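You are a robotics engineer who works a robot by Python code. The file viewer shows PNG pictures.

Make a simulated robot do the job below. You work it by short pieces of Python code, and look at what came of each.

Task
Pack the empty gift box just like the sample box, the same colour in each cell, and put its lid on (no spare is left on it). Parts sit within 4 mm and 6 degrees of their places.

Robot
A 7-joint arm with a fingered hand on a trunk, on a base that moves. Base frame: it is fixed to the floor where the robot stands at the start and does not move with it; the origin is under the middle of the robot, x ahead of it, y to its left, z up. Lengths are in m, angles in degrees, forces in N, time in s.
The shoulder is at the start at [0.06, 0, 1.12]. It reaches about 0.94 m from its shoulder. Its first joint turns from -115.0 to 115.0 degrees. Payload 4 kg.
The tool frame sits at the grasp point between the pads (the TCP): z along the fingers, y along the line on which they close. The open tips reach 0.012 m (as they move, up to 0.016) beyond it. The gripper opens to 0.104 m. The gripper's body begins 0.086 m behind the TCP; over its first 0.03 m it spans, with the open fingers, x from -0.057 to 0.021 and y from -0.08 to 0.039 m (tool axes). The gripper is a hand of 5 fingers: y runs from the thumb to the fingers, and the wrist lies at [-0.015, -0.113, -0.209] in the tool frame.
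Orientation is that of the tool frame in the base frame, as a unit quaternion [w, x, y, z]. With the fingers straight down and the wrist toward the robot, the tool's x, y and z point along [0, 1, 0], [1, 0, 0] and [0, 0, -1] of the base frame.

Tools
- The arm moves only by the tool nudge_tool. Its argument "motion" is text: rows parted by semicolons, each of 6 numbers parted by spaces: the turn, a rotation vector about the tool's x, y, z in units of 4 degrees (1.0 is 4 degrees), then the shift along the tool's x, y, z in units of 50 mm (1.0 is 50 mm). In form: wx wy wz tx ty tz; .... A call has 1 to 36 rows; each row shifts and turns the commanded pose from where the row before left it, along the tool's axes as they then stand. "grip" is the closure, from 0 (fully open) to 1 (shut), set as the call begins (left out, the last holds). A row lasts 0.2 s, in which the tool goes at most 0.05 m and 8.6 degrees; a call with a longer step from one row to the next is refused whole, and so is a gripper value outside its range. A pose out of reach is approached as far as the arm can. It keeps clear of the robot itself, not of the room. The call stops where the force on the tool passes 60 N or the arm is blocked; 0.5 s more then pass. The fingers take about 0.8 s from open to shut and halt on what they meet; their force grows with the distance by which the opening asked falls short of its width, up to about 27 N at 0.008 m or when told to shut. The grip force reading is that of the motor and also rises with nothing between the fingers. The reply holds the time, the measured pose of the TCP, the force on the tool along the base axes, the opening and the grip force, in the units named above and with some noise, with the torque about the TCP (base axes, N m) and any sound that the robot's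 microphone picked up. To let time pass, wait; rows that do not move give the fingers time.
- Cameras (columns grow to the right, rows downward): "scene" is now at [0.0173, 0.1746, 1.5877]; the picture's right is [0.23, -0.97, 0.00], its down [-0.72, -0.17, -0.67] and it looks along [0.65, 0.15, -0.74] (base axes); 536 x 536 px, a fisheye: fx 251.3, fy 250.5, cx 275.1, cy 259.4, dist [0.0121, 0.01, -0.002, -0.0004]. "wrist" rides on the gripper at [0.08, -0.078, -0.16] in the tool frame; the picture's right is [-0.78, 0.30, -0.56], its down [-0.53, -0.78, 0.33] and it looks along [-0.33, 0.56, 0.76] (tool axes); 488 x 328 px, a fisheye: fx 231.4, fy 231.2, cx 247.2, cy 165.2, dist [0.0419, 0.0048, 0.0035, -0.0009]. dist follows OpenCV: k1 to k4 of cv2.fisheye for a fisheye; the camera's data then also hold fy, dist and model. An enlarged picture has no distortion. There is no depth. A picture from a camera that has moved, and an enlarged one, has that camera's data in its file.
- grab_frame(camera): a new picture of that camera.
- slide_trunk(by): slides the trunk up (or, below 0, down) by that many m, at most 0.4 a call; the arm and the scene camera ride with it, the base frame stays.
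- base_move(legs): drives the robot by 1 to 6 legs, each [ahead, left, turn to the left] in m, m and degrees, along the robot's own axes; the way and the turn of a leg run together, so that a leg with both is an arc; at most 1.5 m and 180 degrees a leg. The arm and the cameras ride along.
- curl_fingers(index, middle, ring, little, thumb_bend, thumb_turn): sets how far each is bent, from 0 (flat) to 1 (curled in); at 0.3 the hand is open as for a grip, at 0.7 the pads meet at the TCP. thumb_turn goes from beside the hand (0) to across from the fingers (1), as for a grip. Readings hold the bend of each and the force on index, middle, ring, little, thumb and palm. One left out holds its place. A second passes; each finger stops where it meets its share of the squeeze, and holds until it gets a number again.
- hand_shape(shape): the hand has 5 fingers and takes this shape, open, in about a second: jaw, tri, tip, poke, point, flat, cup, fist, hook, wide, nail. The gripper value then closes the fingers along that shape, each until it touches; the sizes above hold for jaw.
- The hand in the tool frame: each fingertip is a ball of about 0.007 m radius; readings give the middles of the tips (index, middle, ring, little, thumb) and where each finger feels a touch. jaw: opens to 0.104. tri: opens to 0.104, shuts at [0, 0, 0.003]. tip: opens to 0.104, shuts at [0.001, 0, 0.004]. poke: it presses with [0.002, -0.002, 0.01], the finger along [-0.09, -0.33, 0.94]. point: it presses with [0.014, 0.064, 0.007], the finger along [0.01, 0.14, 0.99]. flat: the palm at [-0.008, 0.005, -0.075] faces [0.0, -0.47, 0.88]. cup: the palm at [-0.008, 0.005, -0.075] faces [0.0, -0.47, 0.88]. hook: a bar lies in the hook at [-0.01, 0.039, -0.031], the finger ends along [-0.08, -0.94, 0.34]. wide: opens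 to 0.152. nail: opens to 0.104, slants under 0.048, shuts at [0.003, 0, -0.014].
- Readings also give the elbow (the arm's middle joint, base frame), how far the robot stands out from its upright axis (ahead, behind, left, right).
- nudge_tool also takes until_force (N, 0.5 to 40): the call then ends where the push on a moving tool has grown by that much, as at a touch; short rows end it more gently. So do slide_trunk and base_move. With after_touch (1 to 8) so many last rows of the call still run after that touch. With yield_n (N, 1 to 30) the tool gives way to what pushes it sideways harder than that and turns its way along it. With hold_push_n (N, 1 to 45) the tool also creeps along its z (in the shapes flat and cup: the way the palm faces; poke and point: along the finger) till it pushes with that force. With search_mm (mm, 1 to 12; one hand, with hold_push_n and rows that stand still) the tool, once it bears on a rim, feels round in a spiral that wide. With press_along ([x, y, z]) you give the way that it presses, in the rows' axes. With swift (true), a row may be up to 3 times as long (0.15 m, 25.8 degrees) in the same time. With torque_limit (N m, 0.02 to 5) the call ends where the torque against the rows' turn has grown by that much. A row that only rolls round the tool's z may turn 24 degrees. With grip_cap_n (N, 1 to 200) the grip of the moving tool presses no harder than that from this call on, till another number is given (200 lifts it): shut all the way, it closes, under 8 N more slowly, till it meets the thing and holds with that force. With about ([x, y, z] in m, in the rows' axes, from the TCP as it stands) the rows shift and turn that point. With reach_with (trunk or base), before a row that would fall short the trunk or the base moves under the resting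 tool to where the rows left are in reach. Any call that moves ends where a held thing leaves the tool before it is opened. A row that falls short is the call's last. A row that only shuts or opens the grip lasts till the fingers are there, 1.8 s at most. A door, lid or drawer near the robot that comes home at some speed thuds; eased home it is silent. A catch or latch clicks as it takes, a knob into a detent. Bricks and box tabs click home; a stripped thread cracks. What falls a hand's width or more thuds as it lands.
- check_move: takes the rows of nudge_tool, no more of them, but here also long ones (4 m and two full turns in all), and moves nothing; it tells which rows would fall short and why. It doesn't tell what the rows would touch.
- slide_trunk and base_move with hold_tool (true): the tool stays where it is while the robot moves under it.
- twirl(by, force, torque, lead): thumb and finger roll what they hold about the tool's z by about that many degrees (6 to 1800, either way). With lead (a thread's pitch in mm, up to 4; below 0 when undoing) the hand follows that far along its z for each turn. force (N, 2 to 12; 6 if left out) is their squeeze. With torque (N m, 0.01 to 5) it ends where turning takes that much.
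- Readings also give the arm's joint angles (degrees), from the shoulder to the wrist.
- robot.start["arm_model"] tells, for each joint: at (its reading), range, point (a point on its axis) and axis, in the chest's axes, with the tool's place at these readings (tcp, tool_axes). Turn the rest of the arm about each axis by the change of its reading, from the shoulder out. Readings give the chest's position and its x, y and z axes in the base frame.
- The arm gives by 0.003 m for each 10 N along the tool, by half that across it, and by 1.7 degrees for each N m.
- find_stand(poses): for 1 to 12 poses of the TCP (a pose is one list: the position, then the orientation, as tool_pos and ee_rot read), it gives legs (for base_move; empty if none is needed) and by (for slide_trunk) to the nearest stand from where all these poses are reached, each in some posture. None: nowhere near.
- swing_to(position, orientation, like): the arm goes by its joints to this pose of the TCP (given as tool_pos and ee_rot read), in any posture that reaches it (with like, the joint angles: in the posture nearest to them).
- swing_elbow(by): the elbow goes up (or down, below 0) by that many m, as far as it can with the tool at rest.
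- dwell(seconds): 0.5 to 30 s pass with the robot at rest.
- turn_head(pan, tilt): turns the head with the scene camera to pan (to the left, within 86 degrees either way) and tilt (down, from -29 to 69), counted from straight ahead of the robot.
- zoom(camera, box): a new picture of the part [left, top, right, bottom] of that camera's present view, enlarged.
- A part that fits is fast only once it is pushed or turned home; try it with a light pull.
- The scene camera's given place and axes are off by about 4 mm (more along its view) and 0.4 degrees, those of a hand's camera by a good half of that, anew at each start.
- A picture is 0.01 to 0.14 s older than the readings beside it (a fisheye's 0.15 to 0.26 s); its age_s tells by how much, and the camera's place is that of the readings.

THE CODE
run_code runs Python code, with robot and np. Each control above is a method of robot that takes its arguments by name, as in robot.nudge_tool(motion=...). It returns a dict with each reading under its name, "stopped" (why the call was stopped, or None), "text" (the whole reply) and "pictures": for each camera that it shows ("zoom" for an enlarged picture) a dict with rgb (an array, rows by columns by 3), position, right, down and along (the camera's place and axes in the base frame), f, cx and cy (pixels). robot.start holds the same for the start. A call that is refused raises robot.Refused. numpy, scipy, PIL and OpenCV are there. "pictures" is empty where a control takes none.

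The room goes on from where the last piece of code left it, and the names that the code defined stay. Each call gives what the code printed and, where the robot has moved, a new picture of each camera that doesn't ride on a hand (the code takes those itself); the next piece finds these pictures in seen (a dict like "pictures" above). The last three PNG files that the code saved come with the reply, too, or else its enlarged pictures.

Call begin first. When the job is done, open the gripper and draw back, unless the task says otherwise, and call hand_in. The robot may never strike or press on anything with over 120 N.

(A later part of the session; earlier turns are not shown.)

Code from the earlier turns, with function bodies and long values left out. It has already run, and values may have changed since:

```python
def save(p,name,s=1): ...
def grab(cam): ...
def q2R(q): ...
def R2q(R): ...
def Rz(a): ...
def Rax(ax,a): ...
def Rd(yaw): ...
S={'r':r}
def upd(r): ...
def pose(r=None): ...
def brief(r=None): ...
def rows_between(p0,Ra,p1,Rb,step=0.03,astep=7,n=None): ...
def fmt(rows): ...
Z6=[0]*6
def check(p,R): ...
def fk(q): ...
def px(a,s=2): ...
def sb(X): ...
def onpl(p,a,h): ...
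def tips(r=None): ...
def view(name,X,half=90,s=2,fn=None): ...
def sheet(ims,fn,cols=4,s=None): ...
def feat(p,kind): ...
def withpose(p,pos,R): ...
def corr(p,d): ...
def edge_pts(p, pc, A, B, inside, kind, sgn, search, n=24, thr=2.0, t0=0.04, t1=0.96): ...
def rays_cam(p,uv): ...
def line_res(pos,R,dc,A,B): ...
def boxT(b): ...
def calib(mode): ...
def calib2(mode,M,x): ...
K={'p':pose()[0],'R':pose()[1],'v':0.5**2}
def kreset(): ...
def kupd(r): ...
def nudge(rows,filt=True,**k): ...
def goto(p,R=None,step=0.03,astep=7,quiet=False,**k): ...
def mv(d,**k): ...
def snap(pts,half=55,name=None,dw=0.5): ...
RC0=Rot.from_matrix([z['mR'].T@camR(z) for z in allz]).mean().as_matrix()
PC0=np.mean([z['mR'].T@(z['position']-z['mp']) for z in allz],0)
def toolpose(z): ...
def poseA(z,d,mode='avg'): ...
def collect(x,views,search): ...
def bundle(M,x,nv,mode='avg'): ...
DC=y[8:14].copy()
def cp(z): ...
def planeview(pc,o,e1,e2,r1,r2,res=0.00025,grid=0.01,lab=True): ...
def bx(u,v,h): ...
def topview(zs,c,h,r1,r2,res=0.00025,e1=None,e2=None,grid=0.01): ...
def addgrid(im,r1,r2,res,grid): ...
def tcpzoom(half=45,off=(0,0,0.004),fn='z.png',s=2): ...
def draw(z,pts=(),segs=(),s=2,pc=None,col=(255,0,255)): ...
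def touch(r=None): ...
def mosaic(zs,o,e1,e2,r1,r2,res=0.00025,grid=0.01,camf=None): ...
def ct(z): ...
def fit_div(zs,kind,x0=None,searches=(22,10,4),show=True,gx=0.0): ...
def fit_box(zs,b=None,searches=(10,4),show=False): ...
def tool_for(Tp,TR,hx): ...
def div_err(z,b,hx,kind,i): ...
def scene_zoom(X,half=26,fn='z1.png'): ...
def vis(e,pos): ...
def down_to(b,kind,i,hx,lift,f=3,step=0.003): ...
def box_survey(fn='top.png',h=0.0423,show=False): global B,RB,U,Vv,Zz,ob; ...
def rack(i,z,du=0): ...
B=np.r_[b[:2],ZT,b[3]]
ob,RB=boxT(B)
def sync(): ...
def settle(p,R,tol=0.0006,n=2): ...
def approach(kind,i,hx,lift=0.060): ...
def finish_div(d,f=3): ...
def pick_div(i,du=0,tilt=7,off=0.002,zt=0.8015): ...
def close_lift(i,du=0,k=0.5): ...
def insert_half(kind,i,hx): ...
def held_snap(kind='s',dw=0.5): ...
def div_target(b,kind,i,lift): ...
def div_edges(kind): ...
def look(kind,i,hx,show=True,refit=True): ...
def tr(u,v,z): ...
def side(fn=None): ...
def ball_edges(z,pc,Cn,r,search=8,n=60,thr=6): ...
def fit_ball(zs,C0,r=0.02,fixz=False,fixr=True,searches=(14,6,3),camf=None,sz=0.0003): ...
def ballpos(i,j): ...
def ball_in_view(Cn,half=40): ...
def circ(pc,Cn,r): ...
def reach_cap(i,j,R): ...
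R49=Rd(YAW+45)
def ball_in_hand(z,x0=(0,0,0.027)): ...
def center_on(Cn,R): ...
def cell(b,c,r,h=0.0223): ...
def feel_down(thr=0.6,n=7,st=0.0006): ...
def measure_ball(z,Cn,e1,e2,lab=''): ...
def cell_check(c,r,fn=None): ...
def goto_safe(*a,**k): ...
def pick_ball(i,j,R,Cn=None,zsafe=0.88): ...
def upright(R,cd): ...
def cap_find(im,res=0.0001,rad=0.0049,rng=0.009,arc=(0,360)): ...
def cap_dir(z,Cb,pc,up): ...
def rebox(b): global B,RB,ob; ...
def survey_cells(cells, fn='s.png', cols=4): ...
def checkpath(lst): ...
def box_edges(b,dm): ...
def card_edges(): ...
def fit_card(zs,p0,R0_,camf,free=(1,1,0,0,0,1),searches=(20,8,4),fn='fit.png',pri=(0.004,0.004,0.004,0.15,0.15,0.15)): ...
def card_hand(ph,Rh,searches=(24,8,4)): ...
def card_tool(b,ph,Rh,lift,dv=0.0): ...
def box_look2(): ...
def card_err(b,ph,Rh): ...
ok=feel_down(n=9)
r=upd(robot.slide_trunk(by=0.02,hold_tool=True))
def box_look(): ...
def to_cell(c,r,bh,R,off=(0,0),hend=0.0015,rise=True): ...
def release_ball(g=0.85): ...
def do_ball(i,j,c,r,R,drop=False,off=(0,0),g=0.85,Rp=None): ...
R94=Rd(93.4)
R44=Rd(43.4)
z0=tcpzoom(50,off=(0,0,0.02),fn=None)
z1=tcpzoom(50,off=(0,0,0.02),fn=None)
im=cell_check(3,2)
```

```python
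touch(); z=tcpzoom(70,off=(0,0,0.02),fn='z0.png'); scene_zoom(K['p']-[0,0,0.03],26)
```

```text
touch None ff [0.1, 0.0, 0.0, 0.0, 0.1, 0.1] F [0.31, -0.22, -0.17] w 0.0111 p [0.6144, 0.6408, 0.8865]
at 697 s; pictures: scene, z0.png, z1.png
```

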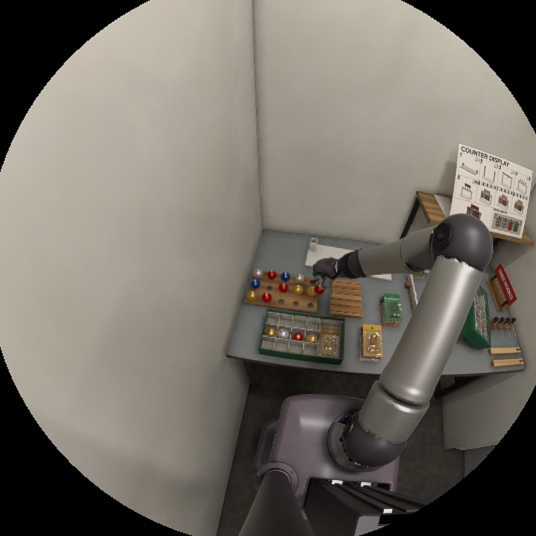

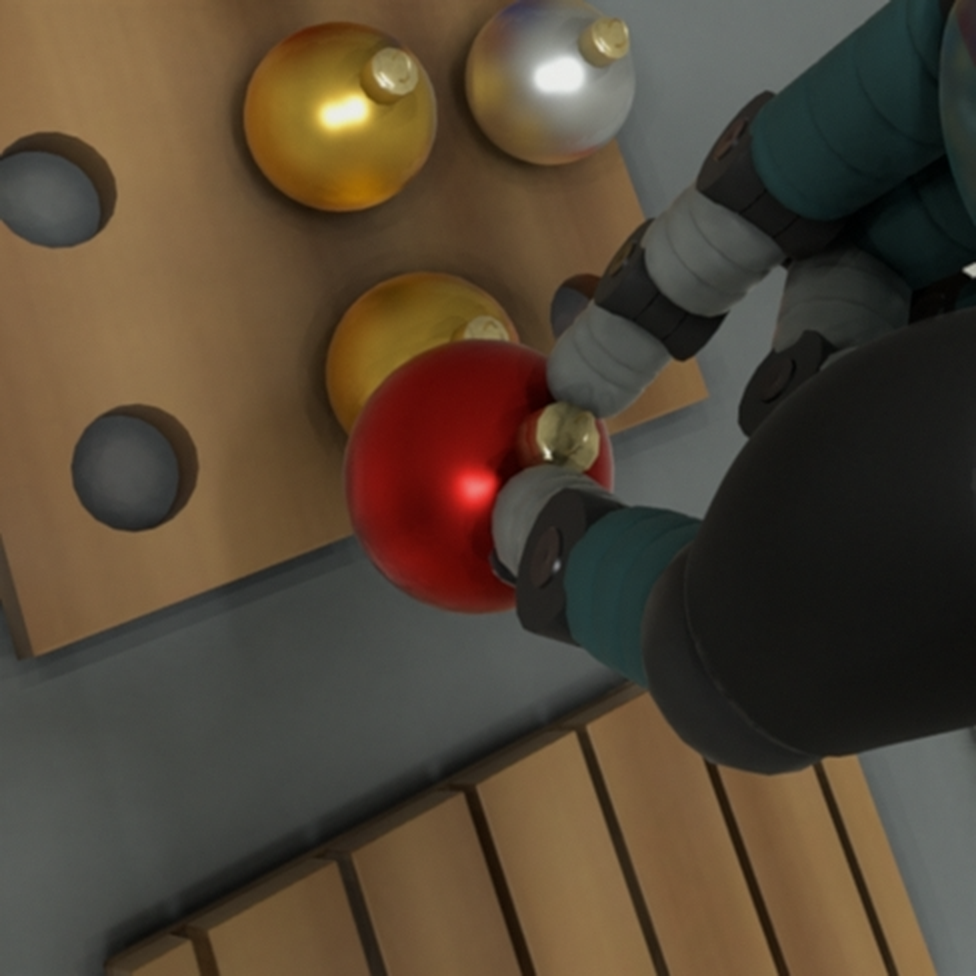

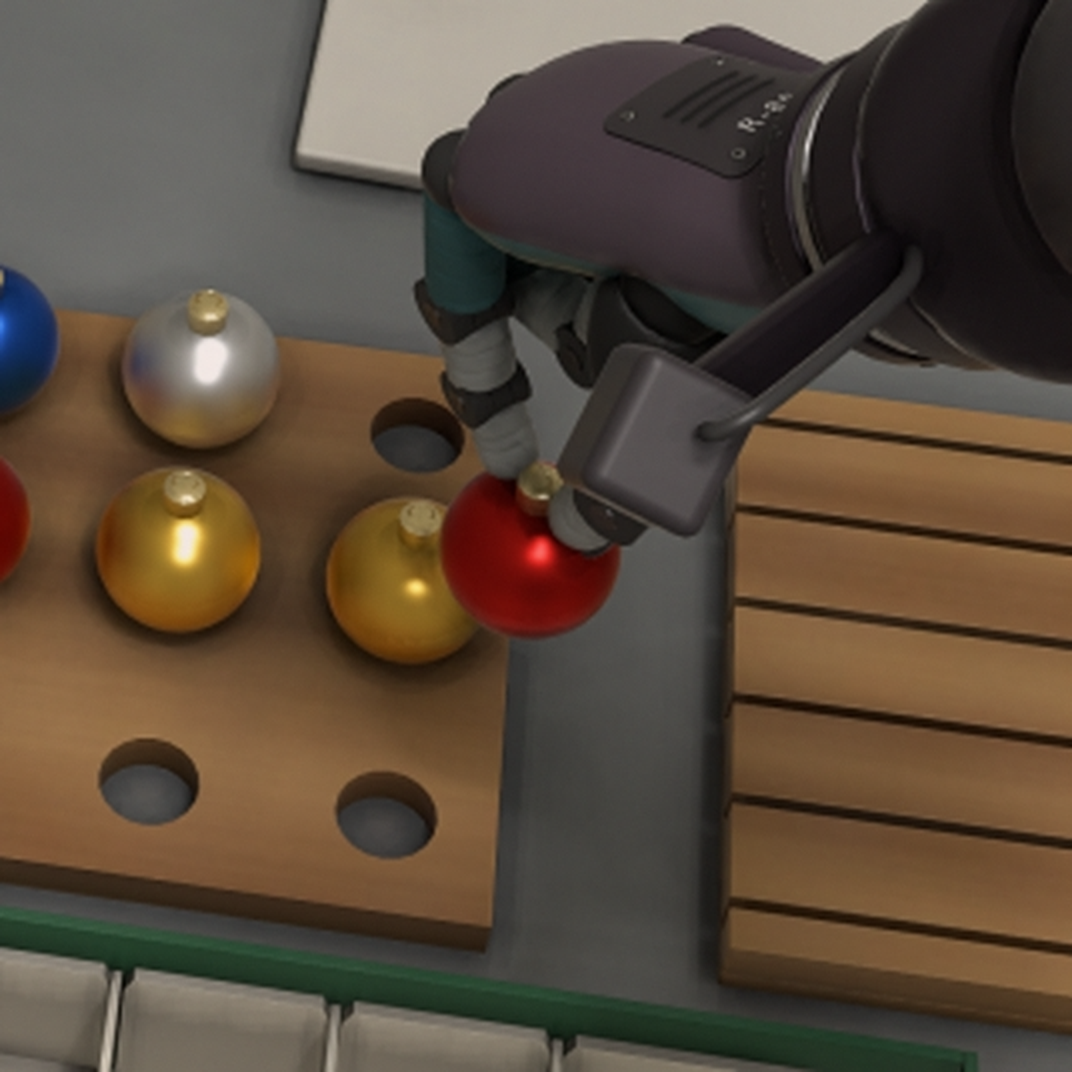

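```python
nudge([Z6]*6,grip=1.0,grip_cap_n=6); touch()
z=tcpzoom(40,off=(0,0,0.02),fn=None); bh=ball_in_hand(z,(0.0005,-0.001,0.028)); d1,im1=cap_dir(z,bh,ct(z),np.array([0,0,-1.])); print(np.degrees(d1))
sheet([draw(z,[],circ(ct(z),bh,0.02),pc=ct(z),s=1.5),im1],'s.png',cols=2)
```

```text
touch [[0.0019, 0.0026, 0.0037], None, None, None, [0.0005, -0.0067, 0.0029]] ff [5.4, 0.0, 0.1, 0.0, 5.2, 0.0] F [0.15, 0.0, 0.15] w 0.0056 p [0.6143, 0.6408, 0.8865]
ball in hand [ 1.1 -1.  30.2] 47 0.39
[0.8952 1.3429 0.    ]
at 700 s; pictures: scene, s.png
```

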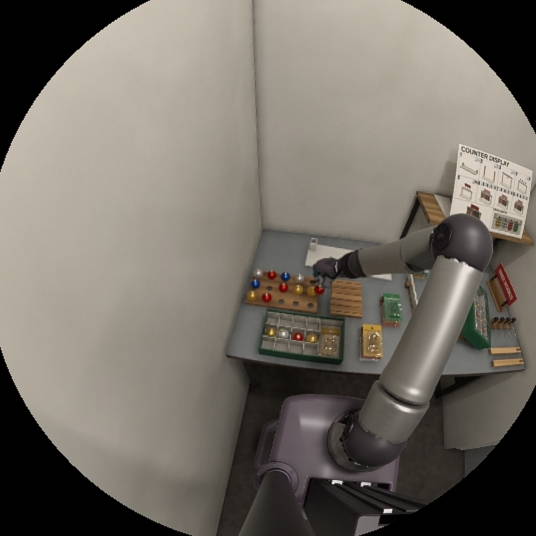

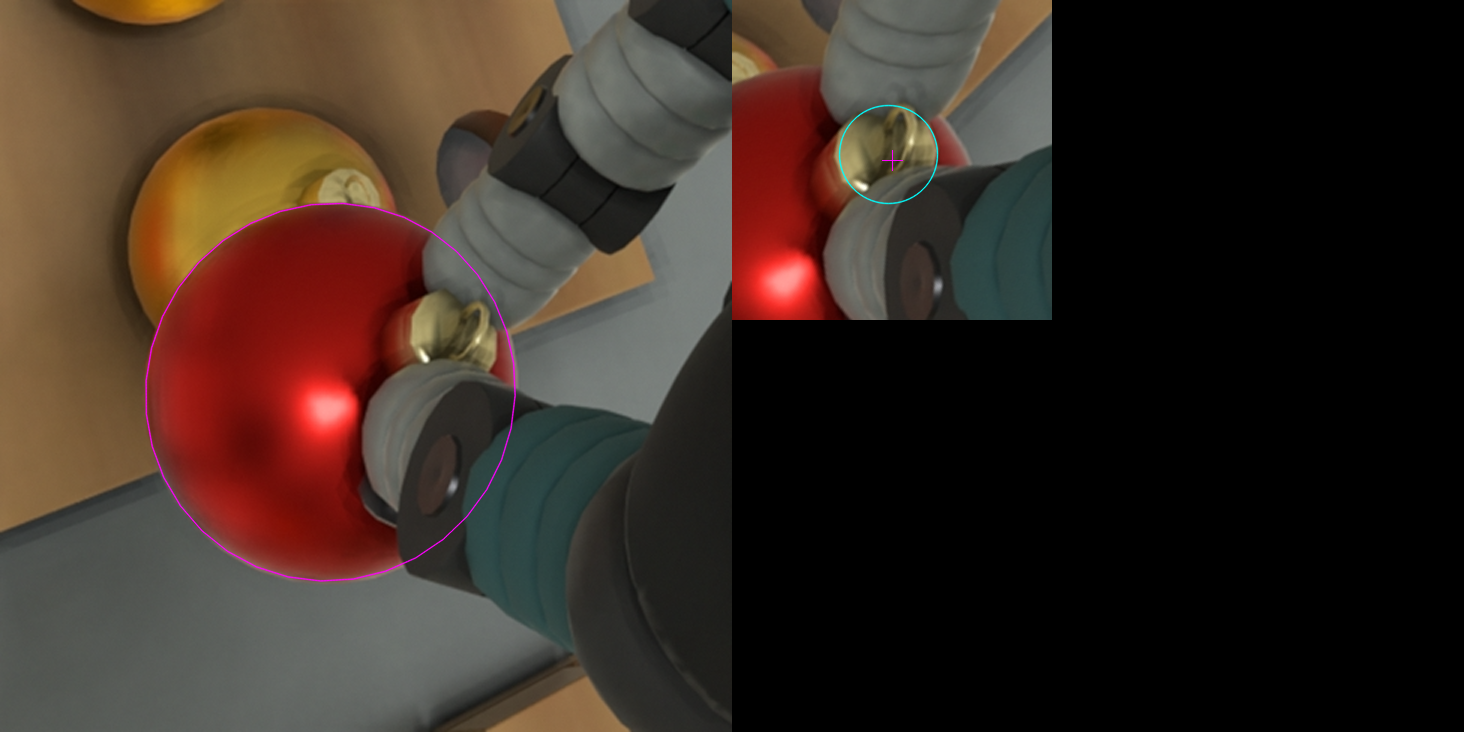

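```python
def release_ball(g=0.848):
    z0=tcpzoom(40,off=(0,0,0.02),fn=None)
    nudge([Z6]*4,grip=g); touch(); tp_=S['r']['fingertips']; gap=tp_[0][1]-tp_[4][1]
    z1=tcpzoom(40,off=(0,0,0.02),fn=None)
    mv([0,0,0.008],step=0.002,quiet=True); z2=tcpzoom(40,off=(0,0,0.02),fn=None); S['relims']=[z0,z1,z2]
    # a freed bauble shifts in the picture as the hand rises
    def fix(z): return planeview(ct(z),np.array([0,0,0.004]),[-1,0,0],[0,1,0],(-0.006,0.006),(-0.002,0.005),0.0002,0).astype(float)
    ch=np.abs(fix(z1)-fix(z2)).mean(); print('gap %.4f change %.1f'%(gap,ch))
    if ch<8: print('STILL HELD?'); return False
    mv([0,0,0.014],step=0.004,quiet=True); mv([0,0,0.05],quiet=True); return True
b=to_cell(3,2,bh,upright(R94,np.array([0,0,-1.])+0.5*d1),hend=0.0)
if b is not None and feel_down(thr=0.5,st=0.0005,n=9) and release_ball():
    goto(K['p'],R49,quiet=True); im=cell_check(3,2); sheet(S['relims']+[im],'s.png',cols=4)
```

```text
box d [-0.95  0.35  0.25] yaw 3.36 med 0.07 n 231 ['ol-1', 'ol1', 'os-1', 'os1']
ball in hand [ 1.1 -1.6 30.3] 48 0.43
box d [-0.69 -0.14  0.6 ] yaw 3.34 med 0.09 n 212 ['ol-1', 'ol1', 'os-1', 'os1']
err [-0.4 -0.6 14.1]
box d [-0.67  0.14 -0.27] yaw 3.3 med 0.12 n 203 ['ol-1', 'ol1', 'os-1', 'os1']
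err [-0.3  0.4  5.6]
touch [[0.0016, 0.0037, 0.0037], None, None, None, [0.0019, -0.0055, 0.0034]] ff [5.1, 0.1, 0.1, 0.1, 5.3, 0.0] F [0.12, 0.24, 0.08] w 0.0042 p [0.4979, 0.6425, 0.8144]
box d [-1.01  0.14 -0.17] yaw 3.32 med 0.1 n 197 ['ol-1', 'ol1', 'os-1', 'os1']
final err [-0.2 -0.6  0.6]
steps 8 touch [[0.0028, 0.0033, 0.0042], None, None, None, [0.0035, -0.0061, 0.0031]] ff [5.5, 0.0, 0.0, 0.2, 5.5, 0.0] F [0.04, 0.08, 0.93] w 0.0062 p [0.4983, 0.6413, 0.8108]
touch None ff [0.0, 0.0, 0.0, 0.1, 0.1, 0.0] F [0.12, -0.1, 0.17] w 0.0153 p [0.4983, 0.6412, 0.8106]
gap 0.0299 change 31.9
box d [-0.05 -1.19 -0.02] yaw 3.38 med 0.06 n 91 ['ol1', 'os-1']
c3 r2 offset [ 1.4 -2.5] tilt [-0.2  0.2] |0.3| 62 0.6
at 734 s; pictures: scene, s.png
```

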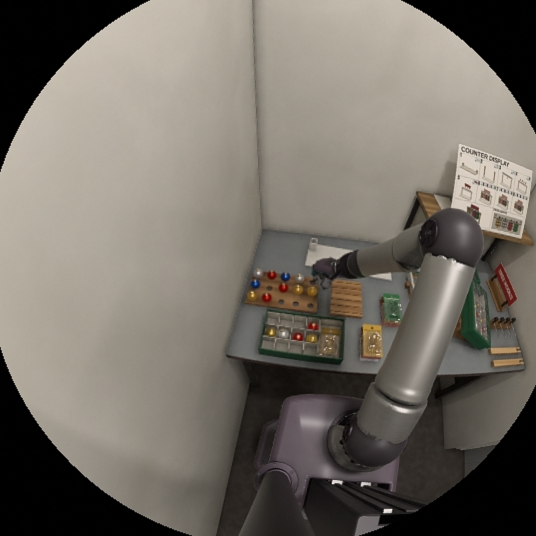

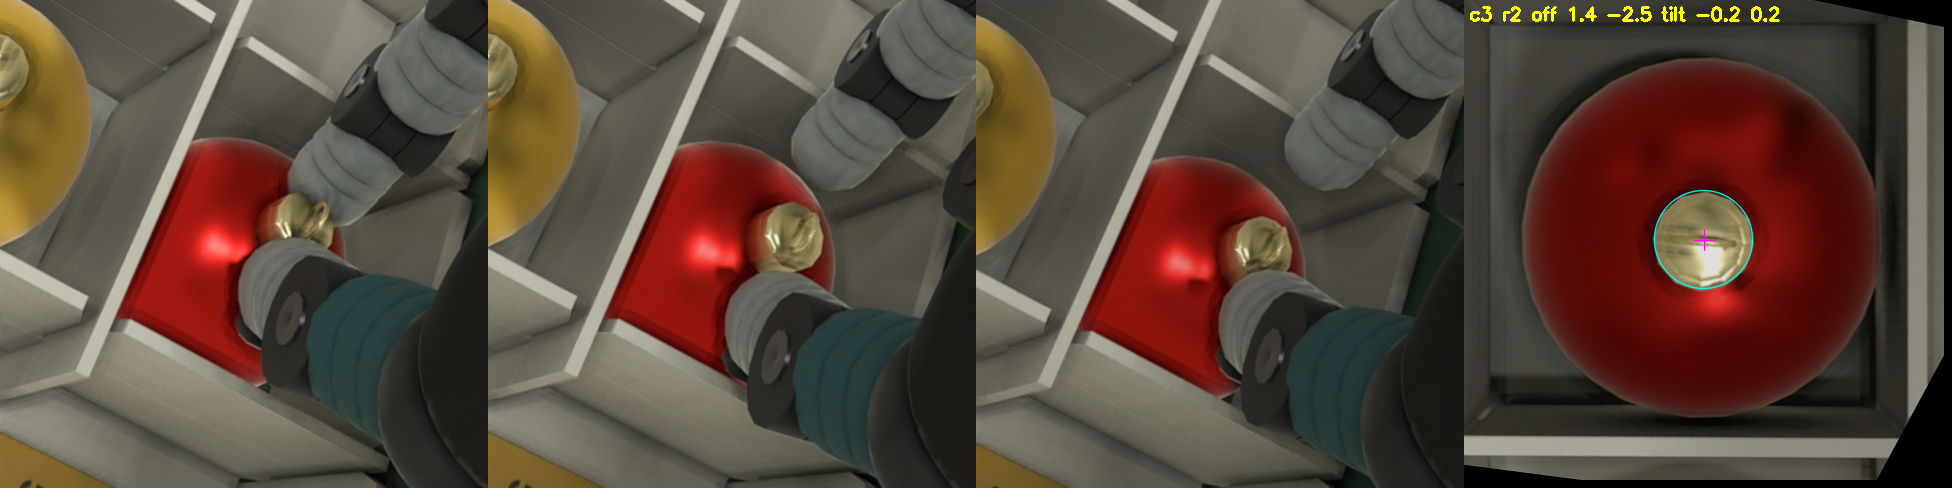

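```python
ZB=0.7876; ZH=0.0272
def ball_in_hand(z,x0=(0.0008,-0.001,0.0272),quiet=False):
    x0=np.array(x0,float); x,n,m=fit_ball([z],x0,searches=(20,8,3),camf=ct); c=ct(z)['position']
    y=c+(x[:3]-c)*(x0[2]-c[2])/(x[2]-c[2])
    if not quiet: print('ball in hand',(y*1000).round(1),'size z %.1f'%(x[2]*1000),n,round(m,2))
    return y
def pick_ball(i,j,R,Cn=None,axis=None,tol=0.004):
    Cn=ballpos(i,j) if Cn is None else Cn
    upT=R.T@np.array([0,0,1.]); axT=upT if axis is None else R.T@axis
    BHt=np.array([0.0008,-0.0009,0.0033])-axT*(ZH-0.0033); tgt=lambda C,h: C+[0,0,h]-R@BHt
    if K['p'][2]<0.87: mv([0,0,0.88-K['p'][2]],quiet=True)
    goto(tgt(Cn,0.065),R,quiet=True); goto(tgt(Cn,0.016),R,step=0.012,quiet=True)
    C1,o,n,m=ball_in_view(Cn)
    if np.linalg.norm(C1-Cn)>tol or n<20: print('odd fit',(C1-Cn)*1000,n); save(o[0],'odd.png',2); return None
    r=goto(tgt(C1,0.0),R,step=0.003,until_force=2.5,quiet=True)
    if r['stopped']: return None
    for k in range(5):
        C2,o,n,m=ball_in_view(C1); b0_=K['R'].T@(C2-K['p']); et=b0_-BHt
        if np.linalg.norm(et)>0.005: print('odd in-hand',et); save(o[0],'odd.png',2); return None
        if abs(et[0])<0.0006 and abs(et[1])<0.0008 and abs(et[2])<0.0005: break
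        if k<4: nudge([[0,0,0,*(0.7*et/0.05)]],filt=False)
    print('pick err',(et*1000).round(1),'tries',k+1,n)
    d0,im0=cap_dir(o[0],b0_,ct(o[0]),axT)
    nudge([Z6]*6,grip=1.0,grip_cap_n=6); touch()
    r=nudge([[0,0,0,*(upT*0.0004/0.05)]]*4+[[0,0,0,*(upT*0.002/0.05)]]*3+[Z6]*2); touch()
    if r['stopped'] or S['r']['gripper_width']<0.003 or min(S['r']['finger forces'][0],S['r']['finger forces'][4])<1: print('not held',r['stopped']); return None
    z=tcpzoom(40,off=(0,0,0.02),fn=None); bh=ball_in_hand(z,BHt); d1,im1=cap_dir(z,bh,ct(z),axT)
    print('cap dir before',np.degrees(d0).round(1),'after',np.degrees(d1).round(1)); S['capims']=[im0,im1]; S['capdir']=axT+0.8*d1; S['d1']=d1
    return bh
def do_ball(i,j,c,r,R,off=(0,0),g=0.848,Rp=None,go=True):
    if abs(S['r']['gripper_width']-0.019)>0.003: nudge([Z6]*4,grip=0.81)
    bh=pick_ball(i,j,R)
    if bh is None: return False
    if np.degrees(np.linalg.norm(S['d1']))>7: print('large lean'); return False
    b=to_cell(c,r,bh,upright(R if Rp is None else Rp,S['capdir']),off,hend=0.0005)
    if b is None: return False
    if not go: return True
    return finish_ball(c,r,g)
def finish_ball(c,r,g=0.848):
    if not feel_down(thr=0.5,st=0.0005): return False
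    if S['r']['tool_pos'][2]>0.8135: print('too high'); return False
    if not release_ball(g): return False
    goto(K['p'],R49,quiet=True); im=cell_check(c,r); S.setdefault('ims',[]).append(im); return True
nudge([Z6]*4,grip=0.81)
print(do_ball(1,2,0,2,R44,off=(0.0008,-0.0008),go=False))
z=tcpzoom(55,off=(0,0.01,0.005),fn='z0.png'); scene_zoom(K['p'],22)
```

```text
pick err [-0.   0.8  0.3] tries 4 58
touch [[0.0012, 0.0062, 0.0071], None, None, None, [0.001, -0.0064, 0.003]] ff [7.1, 0.0, 0.0, 0.1, 4.7, 0.1] F [0.69, 0.6, 1.2] w 0.0066 p [0.6936, 0.8375, 0.8161]
touch [[0.0007, 0.0034, 0.0038], None, None, None, [0.0013, -0.0066, 0.0031]] ff [5.3, 0.0, 0.0, 0.0, 5.5, 0.0] F [0.09, 0.16, 0.17] w 0.0066 p [0.6936, 0.8355, 0.8217]
ball in hand [ 1.2 -2.5 27.2] size z 28.1 49 0.29
cap dir before [0.4 0.  0. ] after [0.  1.3 0. ]
box d [-0.43  0.32  0.32] yaw 3.31 med 0.09 n 106 ['ol-1', 'ol1', 'os-1']
ball in hand [ 2.  -2.8 27.2] size z 28.2 47 0.3
box d [-0.29  0.19 -0.18] yaw 3.39 med 0.11 n 96 ['ol-1', 'ol1', 'os-1']
err [-0.5  0.6 14.1]
box d [-0.46 -0.33 -0.38] yaw 3.35 med 0.11 n 89 ['ol-1', 'ol1', 'os-1']
err [-0.4 -0.3  5.6]
touch [[0.0018, 0.0026, 0.0037], None, None, None, [0.0016, -0.0066, 0.0022]] ff [5.3, 0.1, 0.0, 0.0, 5.4, 0.0] F [-0.03, -0.11, -0.02] w 0.004 p [0.4926, 0.7818, 0.8125]
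box d [ 0.2  -0.47  0.37] yaw 3.36 med 0.09 n 85 ['ol-1', 'ol1', 'os-1']
final err [ 0.6 -0.1  0.5]
True
at 765 s; pictures: scene, z0.png, z1.png
```

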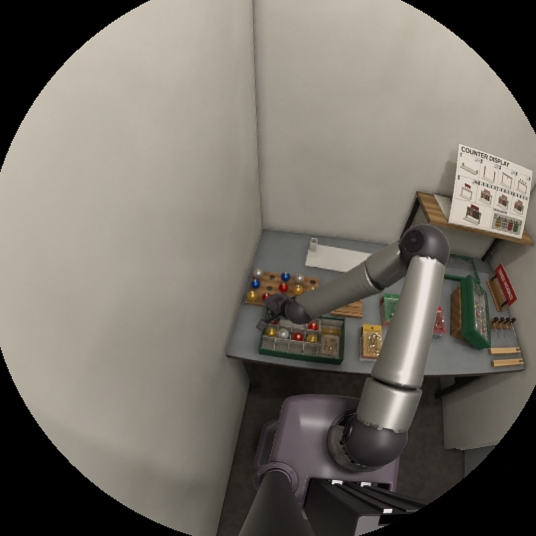

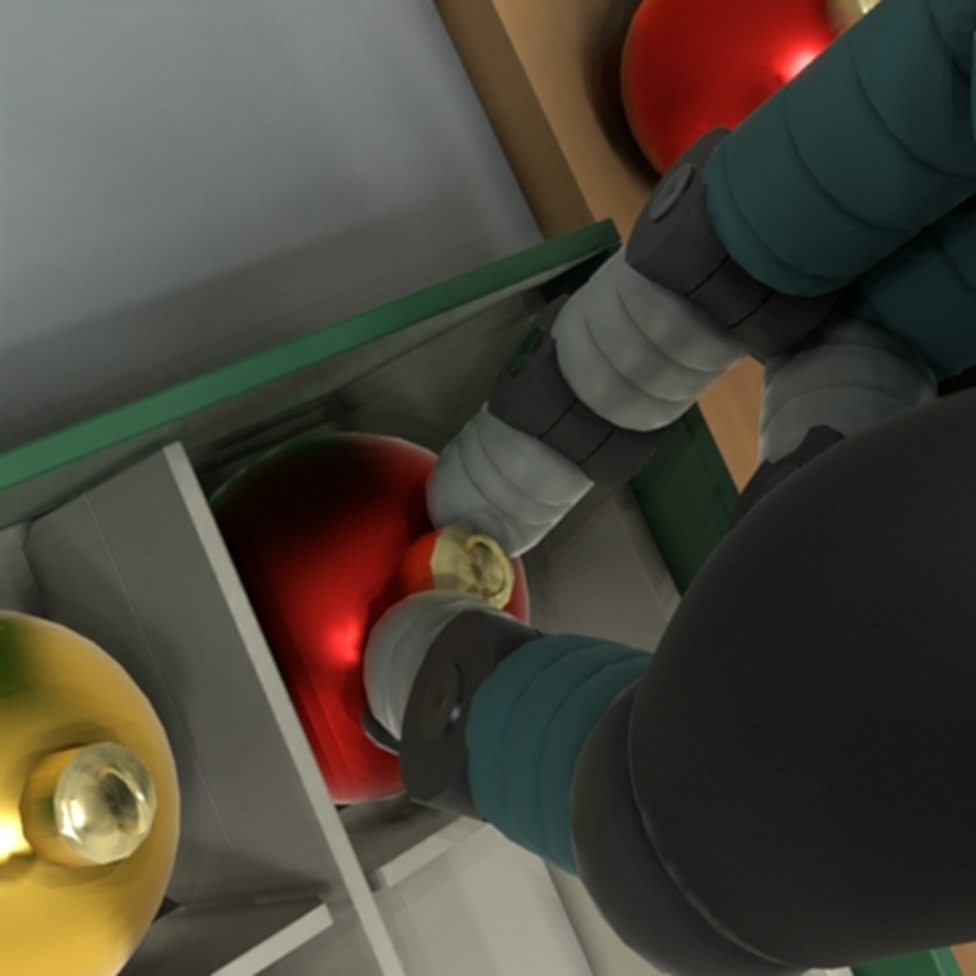

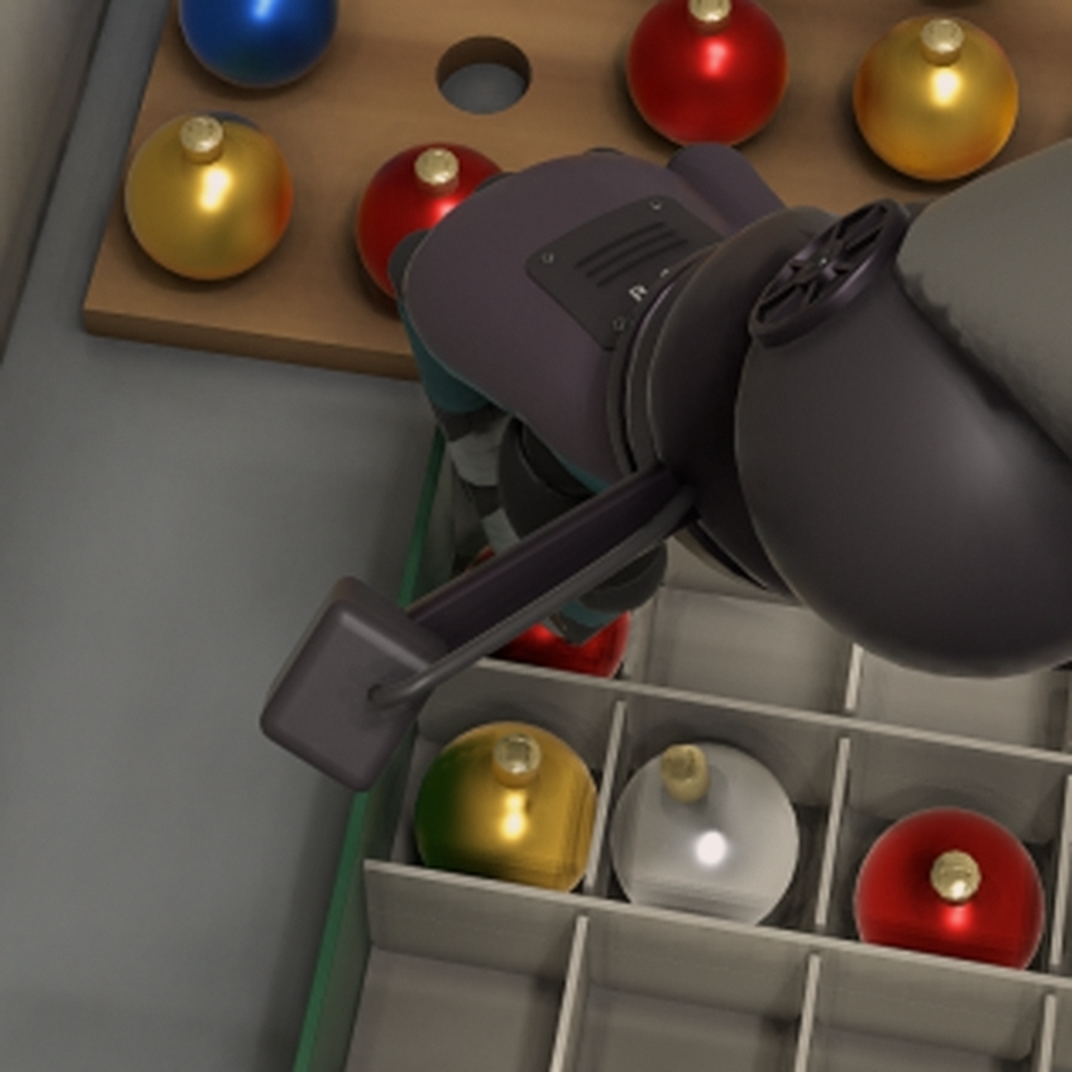

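```python
ok=feel_down(thr=0.4,st=0.0005); tips()
z0=tcpzoom(40,off=(0,0,0.02),fn=None)
nudge([Z6]*5,grip=1.0,grip_cap_n=1.0); touch(); tips()
z1=tcpzoom(40,off=(0,0,0.02),fn=None)
r=upd(robot.curl_fingers(thumb_bend=0.61)); touch(); tips()
z2=tcpzoom(40,off=(0,0,0.02),fn=None)
sheet([z0,z1,z2],'s.png',cols=3)
```

```text
steps 3 touch [[0.0013, 0.0043, 0.0059], None, None, None, [0.0016, -0.0071, 0.0041]] ff [6.0, 0.1, 0.0, 0.0, 5.9, 0.1] F [0.24, -0.06, 1.32] w 0.0066 p [0.4914, 0.7827, 0.8111]
tip w 0.0066 bend [0.69, 1.0, 1.0, 1.0, 0.66, 1.0] 
 [[ 0.0013  0.0072  0.0037]
 [-0.0077 -0.0016 -0.0583]
 [-0.0258 -0.0052 -0.0652]
 [-0.0376 -0.0063 -0.0704]
 [ 0.0007 -0.0118  0.0029]]
touch [[0.0012, 0.003, 0.0052], None, None, None, [0.0009, -0.0086, 0.0038]] ff [1.9, 0.1, 0.0, 0.0, 2.0, 0.1] F [0.06, 0.18, 1.47] w 0.004 p [0.4914, 0.7827, 0.8114]
tip w 0.004 bend [0.67, 0.95, 0.97, 0.98, 0.66, 1.0] 
 [[ 0.0002  0.0076  0.0055]
 [-0.0076 -0.0037 -0.0522]
 [-0.0247 -0.0057 -0.0575]
 [-0.0359 -0.0081 -0.0646]
 [ 0.0005 -0.0137  0.0027]]
touch [[0.0013, 0.0044, 0.0083], None, None, None, None] ff [0.8, 0.0, 0.0, 0.0, 0.0, 0.0] F [0.12, -0.19, 1.23] w 0.0106 p [0.4914, 0.7827, 0.8109]
fingers w 0.0106 bend [0.66, 0.95, 0.96, 0.98, 0.64, 1.0] 
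 [[ 0.0002  0.0076  0.0055]
 [-0.0075 -0.0039 -0.0504]
 [-0.0246 -0.0059 -0.0566]
 [-0.0364 -0.0083 -0.064 ]
 [ 0.0016 -0.0162  0.003 ]]
at 773 s; pictures: scene, s.png
```

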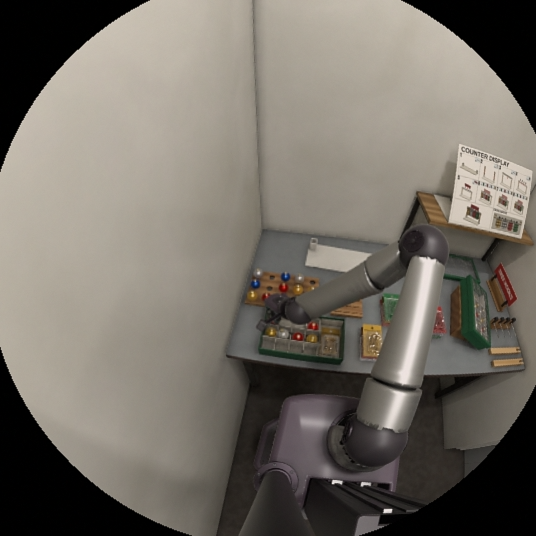

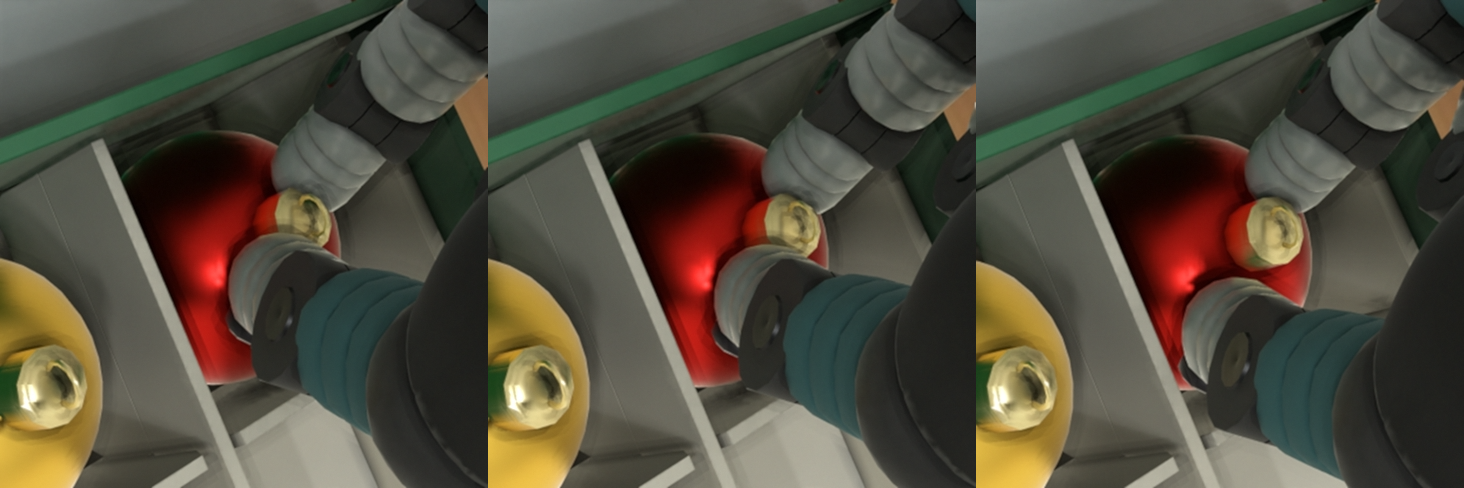

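```python
nudge([[0,0,0,0,0.0004/0.05,-0.0006/0.05]]*4+[[0,0,0,0,0.0002/0.05,-0.002/0.05]]*3+[Z6]*2); touch()
z3=tcpzoom(40,off=(0,0,0.02),fn=None)
mv([0,0,0.014],step=0.004,quiet=True); mv([0,0,0.05],quiet=True)
upd(robot.hand_shape(shape='tip')); nudge([Z6]*4,grip=0.81,grip_cap_n=6)
goto(K['p'],R49,quiet=True); im=cell_check(0,2); sheet([z3,im],'s.png',cols=2)
```

```text
touch None ff [0.0, 0.0, 0.0, 0.0, 0.1, 0.1] F [-0.04, -0.28, -0.03] w 0.0134 p [0.4934, 0.7833, 0.8183]
box d [-0.67  0.51 -0.  ] yaw 3.32 med 0.25 n 149 ['ol1', 'os-1']
c0 r2 offset [ 1.8 -0.3] tilt [0.7 2. ] |2.1| 61 0.64
at 784 s; pictures: scene, s.png
```

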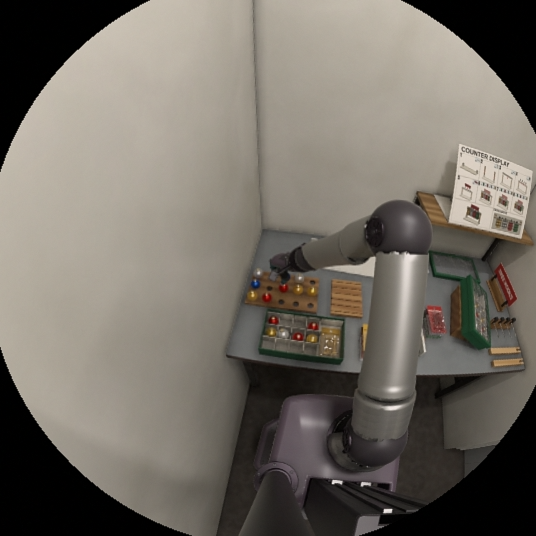

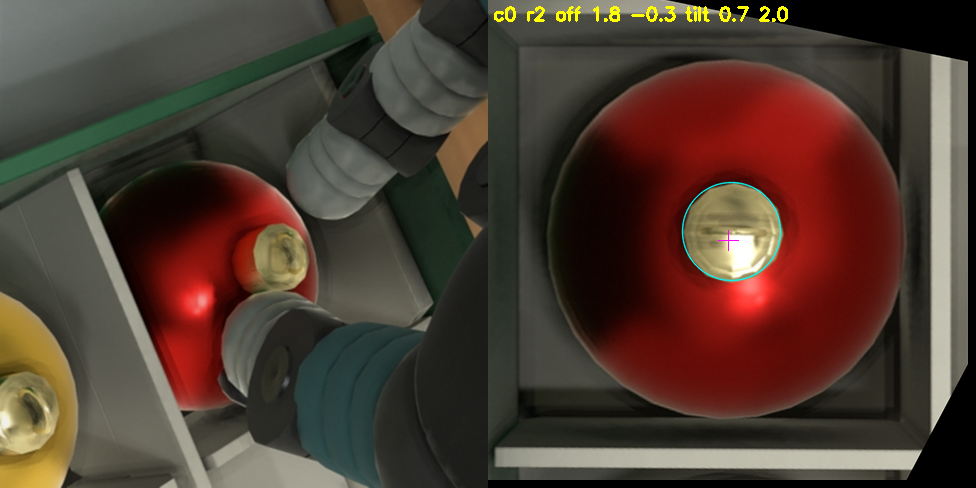

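```python
def finish_corner(c,r):
    if not feel_down(thr=0.4,st=0.0005): return False
    nudge([Z6]*5,grip=1.0,grip_cap_n=1.0); touch()
    upd(robot.curl_fingers(thumb_bend=0.60)); touch(); tp_=S['r']['fingertips']; print('gap',tp_[0][1]-tp_[4][1])
    z2=tcpzoom(40,off=(0,0,0.02),fn=None)
    nudge([[0,0,0,0,0.0004/0.05,-0.0006/0.05]]*4+[[0,0,0,0,0.0001/0.05,-0.002/0.05]]*3+[Z6]*2); touch()
    z3=tcpzoom(40,off=(0,0,0.02),fn=None); S['relims']=[z2,z3]
    return True
def leave(c,r):
    mv([0,0,0.014],step=0.004,quiet=True); mv([0,0,0.05],quiet=True)
    upd(robot.hand_shape(shape='tip')); nudge([Z6]*4,grip=0.81,grip_cap_n=6)
    goto(K['p'],R49,quiet=True); return cell_check(c,r)
R143=Rd(143.4)
ok=do_ball(1,0,0,0,R143,off=(0.0004,0.0008),go=False); print(ok,S['r']['joint angles'])
if ok and finish_corner(0,0): sheet(S['relims'],'s.png',cols=2)
```

```text
pick err [ 0.1 -0.7  0.1] tries 2 54
touch [[0.001, 0.005, 0.0046], None, None, None, [-0.0002, -0.0059, 0.004]] ff [5.3, 0.1, 0.0, 0.0, 5.4, 0.0] F [-0.03, -0.01, 0.19] w 0.0071 p [0.5805, 0.8304, 0.8155]
touch [[0.0007, 0.0056, 0.0045], None, None, None, [-0.0011, -0.0065, 0.0038]] ff [5.4, 0.0, 0.0, 0.1, 5.4, 0.0] F [-0.03, -0.14, -0.09] w 0.0071 p [0.5807, 0.8304, 0.8231]
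ball in hand [ 1.2 -1.1 27.2] size z 28.6 45 0.39
cap dir before [ 0.4 -0.4 -0. ] after [-6.7 -4.5  0. ]
large lean
False [-16.9, 73.3, 19.7, 52.2, 13.9, 74.1, -123.8]
at 797 s; pictures: scene, 1501_zoom.png, 1505_zoom.png, 1510_zoom.png
```

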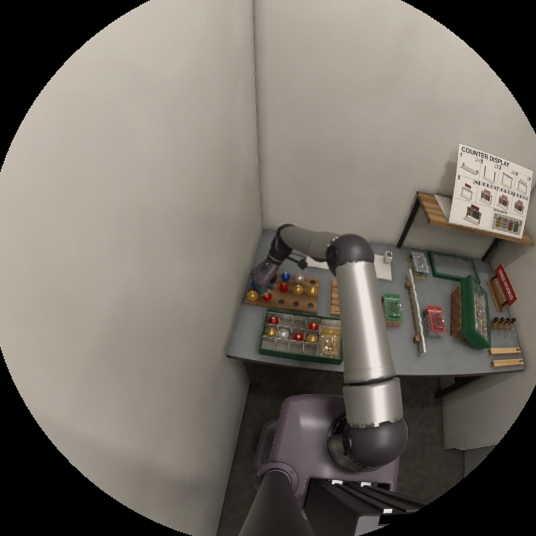

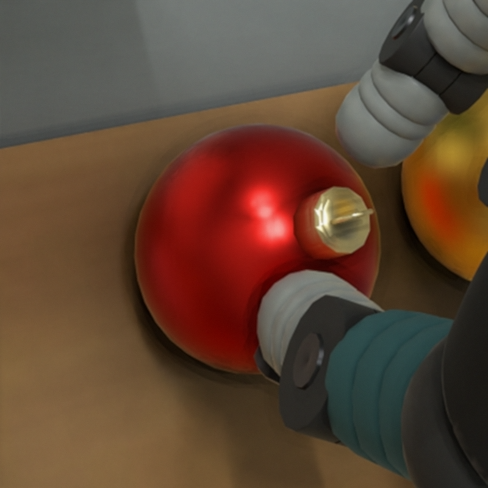

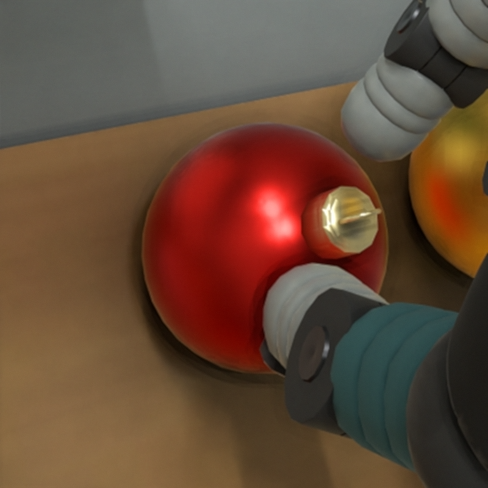

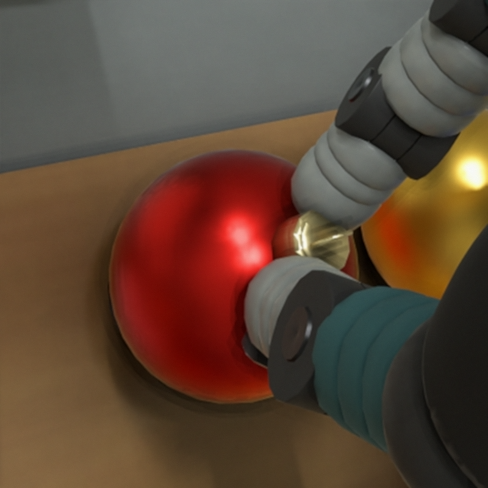

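```python
bh=np.array([0.0012,-0.0011,ZH]); cd=np.array([np.radians(-1.2),np.radians(1.5),-1])
b=to_cell(0,0,bh,upright(R143,cd),(0.0004,0.0008),hend=0.0005); print(S['r']['joint angles'])
if b is not None and finish_corner(0,0): sheet(S['relims'],'s.png',cols=2)
```

```text
box d [-0.49 -0.41 -0.01] yaw 3.26 med 0.1 n 87 ['ol-1', 'os-1']
ball in hand [ 1.  -1.3 27.2] size z 28.0 45 0.35
box d [ 0.1  -0.44 -0.01] yaw 3.37 med 0.1 n 70 ['ol-1', 'os-1']
err [ 0.2 -0.5 14.4]
box d [-0.85 -0.02  0.01] yaw 3.39 med 0.11 n 65 ['ol-1', 'os-1']
err [0.4 0.4 6.2]
touch [[0.0012, 0.0036, 0.0039], None, None, None, [0.0001, -0.0054, 0.0032]] ff [5.1, 0.1, 0.0, 0.0, 5.4, 0.0] F [0.14, -0.54, 0.15] w 0.0066 p [0.3936, 0.7797, 0.8113]
box d [-0.05  0.2   0.01] yaw 3.32 med 0.1 n 65 ['ol-1', 'os-1']
final err [-1.3 -0.8  0.1]
[-9.7, 56.1, 24.6, 101.5, 21.3, 44.1, -134.3]
steps 2 touch [[0.0017, 0.0054, 0.0042], None, None, None, [0.0008, -0.0058, 0.0028]] ff [6.1, 0.0, 0.1, 0.1, 5.4, 0.0] F [-0.34, 0.06, 1.13] w 0.0076 p [0.3935, 0.7791, 0.811]
touch [[0.0009, 0.005, 0.0058], None, None, None, [-0.0004, -0.007, 0.0046]] ff [2.2, 0.1, 0.0, 0.1, 2.1, 0.1] F [0.21, 0.05, 2.21] w 0.0055 p [0.3935, 0.7793, 0.811]
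touch [[0.0007, 0.0073, 0.0101], None, None, None, None] ff [1.0, 0.1, 0.0, 0.0, 0.0, 0.0] F [0.09, 0.16, 1.4] w 0.0151 p [0.3942, 0.78, 0.8089]
gap 0.0299
touch None ff [0.0, 0.0, 0.0, 0.1, 0.1, 0.0] F [-0.21, -0.16, -0.06] w 0.0149 p [0.3925, 0.7807, 0.8173]
at 821 s; pictures: scene, s.png
```

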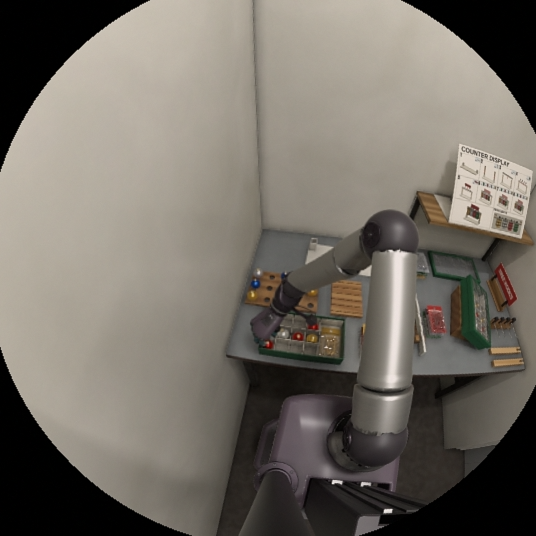

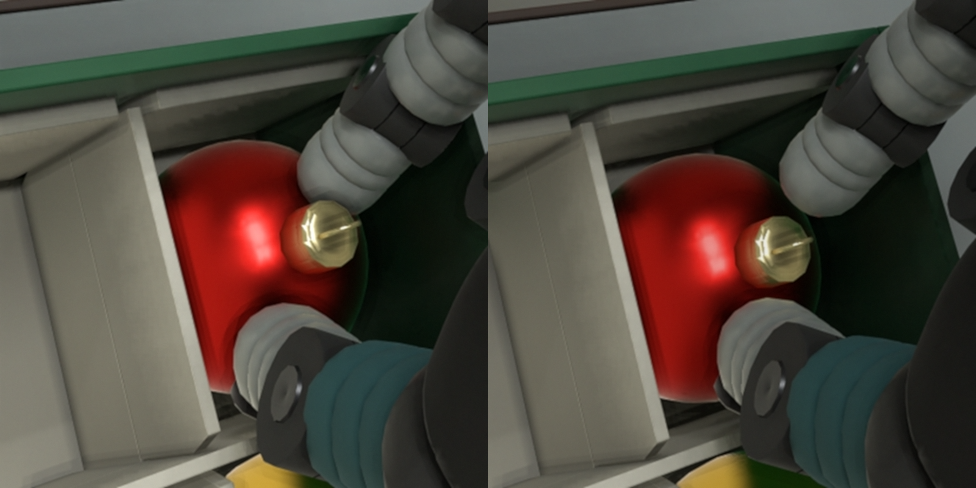

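```python
S['ims']=[leave(0,0)]
def do_ball(i,j,c,r,R,off=(0,0),g=0.848,Rp=None,go=True):
    if abs(S['r']['gripper_width']-0.019)>0.003: nudge([Z6]*4,grip=0.81)
    bh=pick_ball(i,j,R)
    if bh is None: return False
    if np.degrees(np.linalg.norm(S['d1']))>4.5: print('cap reading doubted'); S['capdir']=R.T@np.array([0,0,1.])
    b=to_cell(c,r,bh,upright(R if Rp is None else Rp,S['capdir']),off,hend=0.0005)
    if b is None: return False
    if not go: return True
    return finish_ball(c,r,g)
ok=do_ball(3,1,1,2,R94); print(ok)
if ok: print(do_ball(3,2,2,2,R94))
sheet(S['ims'],'s.png',cols=3)
```

```text
box d [-0.26 -0.27 -0.95] yaw 3.33 med 0.11 n 132 ['ol-1', 'ol1', 'os-1']
c0 r0 offset [-1.   0.5] tilt [1.1 0.7] |1.3| 48 0.32
pick err [ 0.5 -0.3  0.2] tries 5 59
touch [[0.0025, 0.0052, 0.0079], None, None, None, [0.0016, -0.006, 0.0032]] ff [6.3, 0.0, 0.1, 0.1, 4.8, 0.0] F [0.0, 0.72, 0.78] w 0.0057 p [0.6452, 0.7227, 0.8158]
touch [[0.0017, 0.002, 0.0036], None, None, None, [0.0012, -0.0069, 0.0032]] ff [5.2, 0.1, 0.0, 0.0, 5.2, 0.1] F [-0.02, 0.22, -0.04] w 0.0056 p [0.6454, 0.7213, 0.8231]
ball in hand [ 1.7 -2.4 27.2] size z 28.0 47 0.33
cap dir before [-0.4  0.   0. ] after [0.  2.2 0. ]
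box d [-0.73 -0.66  0.34] yaw 3.4 med 0.1 n 134 ['ol-1', 'ol1', 'os-1']
ball in hand [ 1.8 -1.5 27.2] size z 28.2 47 0.24
box d [-1.16  0.15  0.42] yaw 3.35 med 0.08 n 117 ['ol-1', 'ol1', 'os-1']
err [-0.2 -0.4 14.6]
box d [-0.14  0.    0.11] yaw 3.32 med 0.09 n 104 ['ol-1', 'ol1', 'os-1']
err [-0.2  0.5  4.8]
touch [[0.0017, 0.0043, 0.0034], None, None, None, [0.0014, -0.0065, 0.0031]] ff [5.6, 0.0, 0.0, 0.1, 5.5, 0.0] F [0.19, 0.04, -0.15] w 0.0077 p [0.4951, 0.7364, 0.8113]
box d [0.41 0.11 0.74] yaw 3.37 med 0.05 n 101 ['ol-1', 'ol1', 'os-1']
final err [ 1.  -0.1  0.2]
steps 3 touch [[0.0018, 0.0055, 0.0065], None, None, None, [0.0007, -0.0055, 0.0027]] ff [6.6, 0.0, 0.0, 0.0, 5.8, 0.0] F [-0.01, 0.26, 1.11] w 0.0075 p [0.4938, 0.7364, 0.8097]
touch [None, None, None, None, [0.0009, -0.0173, 0.0078]] ff [0.0, 0.0, 0.0, 0.0, 0.6, 0.0] F [-0.09, 0.08, 0.69] w 0.0142 p [0.4948, 0.7368, 0.8104]
gap 0.0313 change 35.9
box d [-0.37  0.27  0.  ] yaw 3.39 med 0.09 n 129 ['ol1', 'os-1']
c1 r2 offset [ 1.1 -0.5] tilt [-1.1 -0.7] |1.3| 64 0.37
True
odd in-hand [-0.0655  0.0323  0.0664]
False
at 881 s; pictures: scene, odd.png, s.png
```

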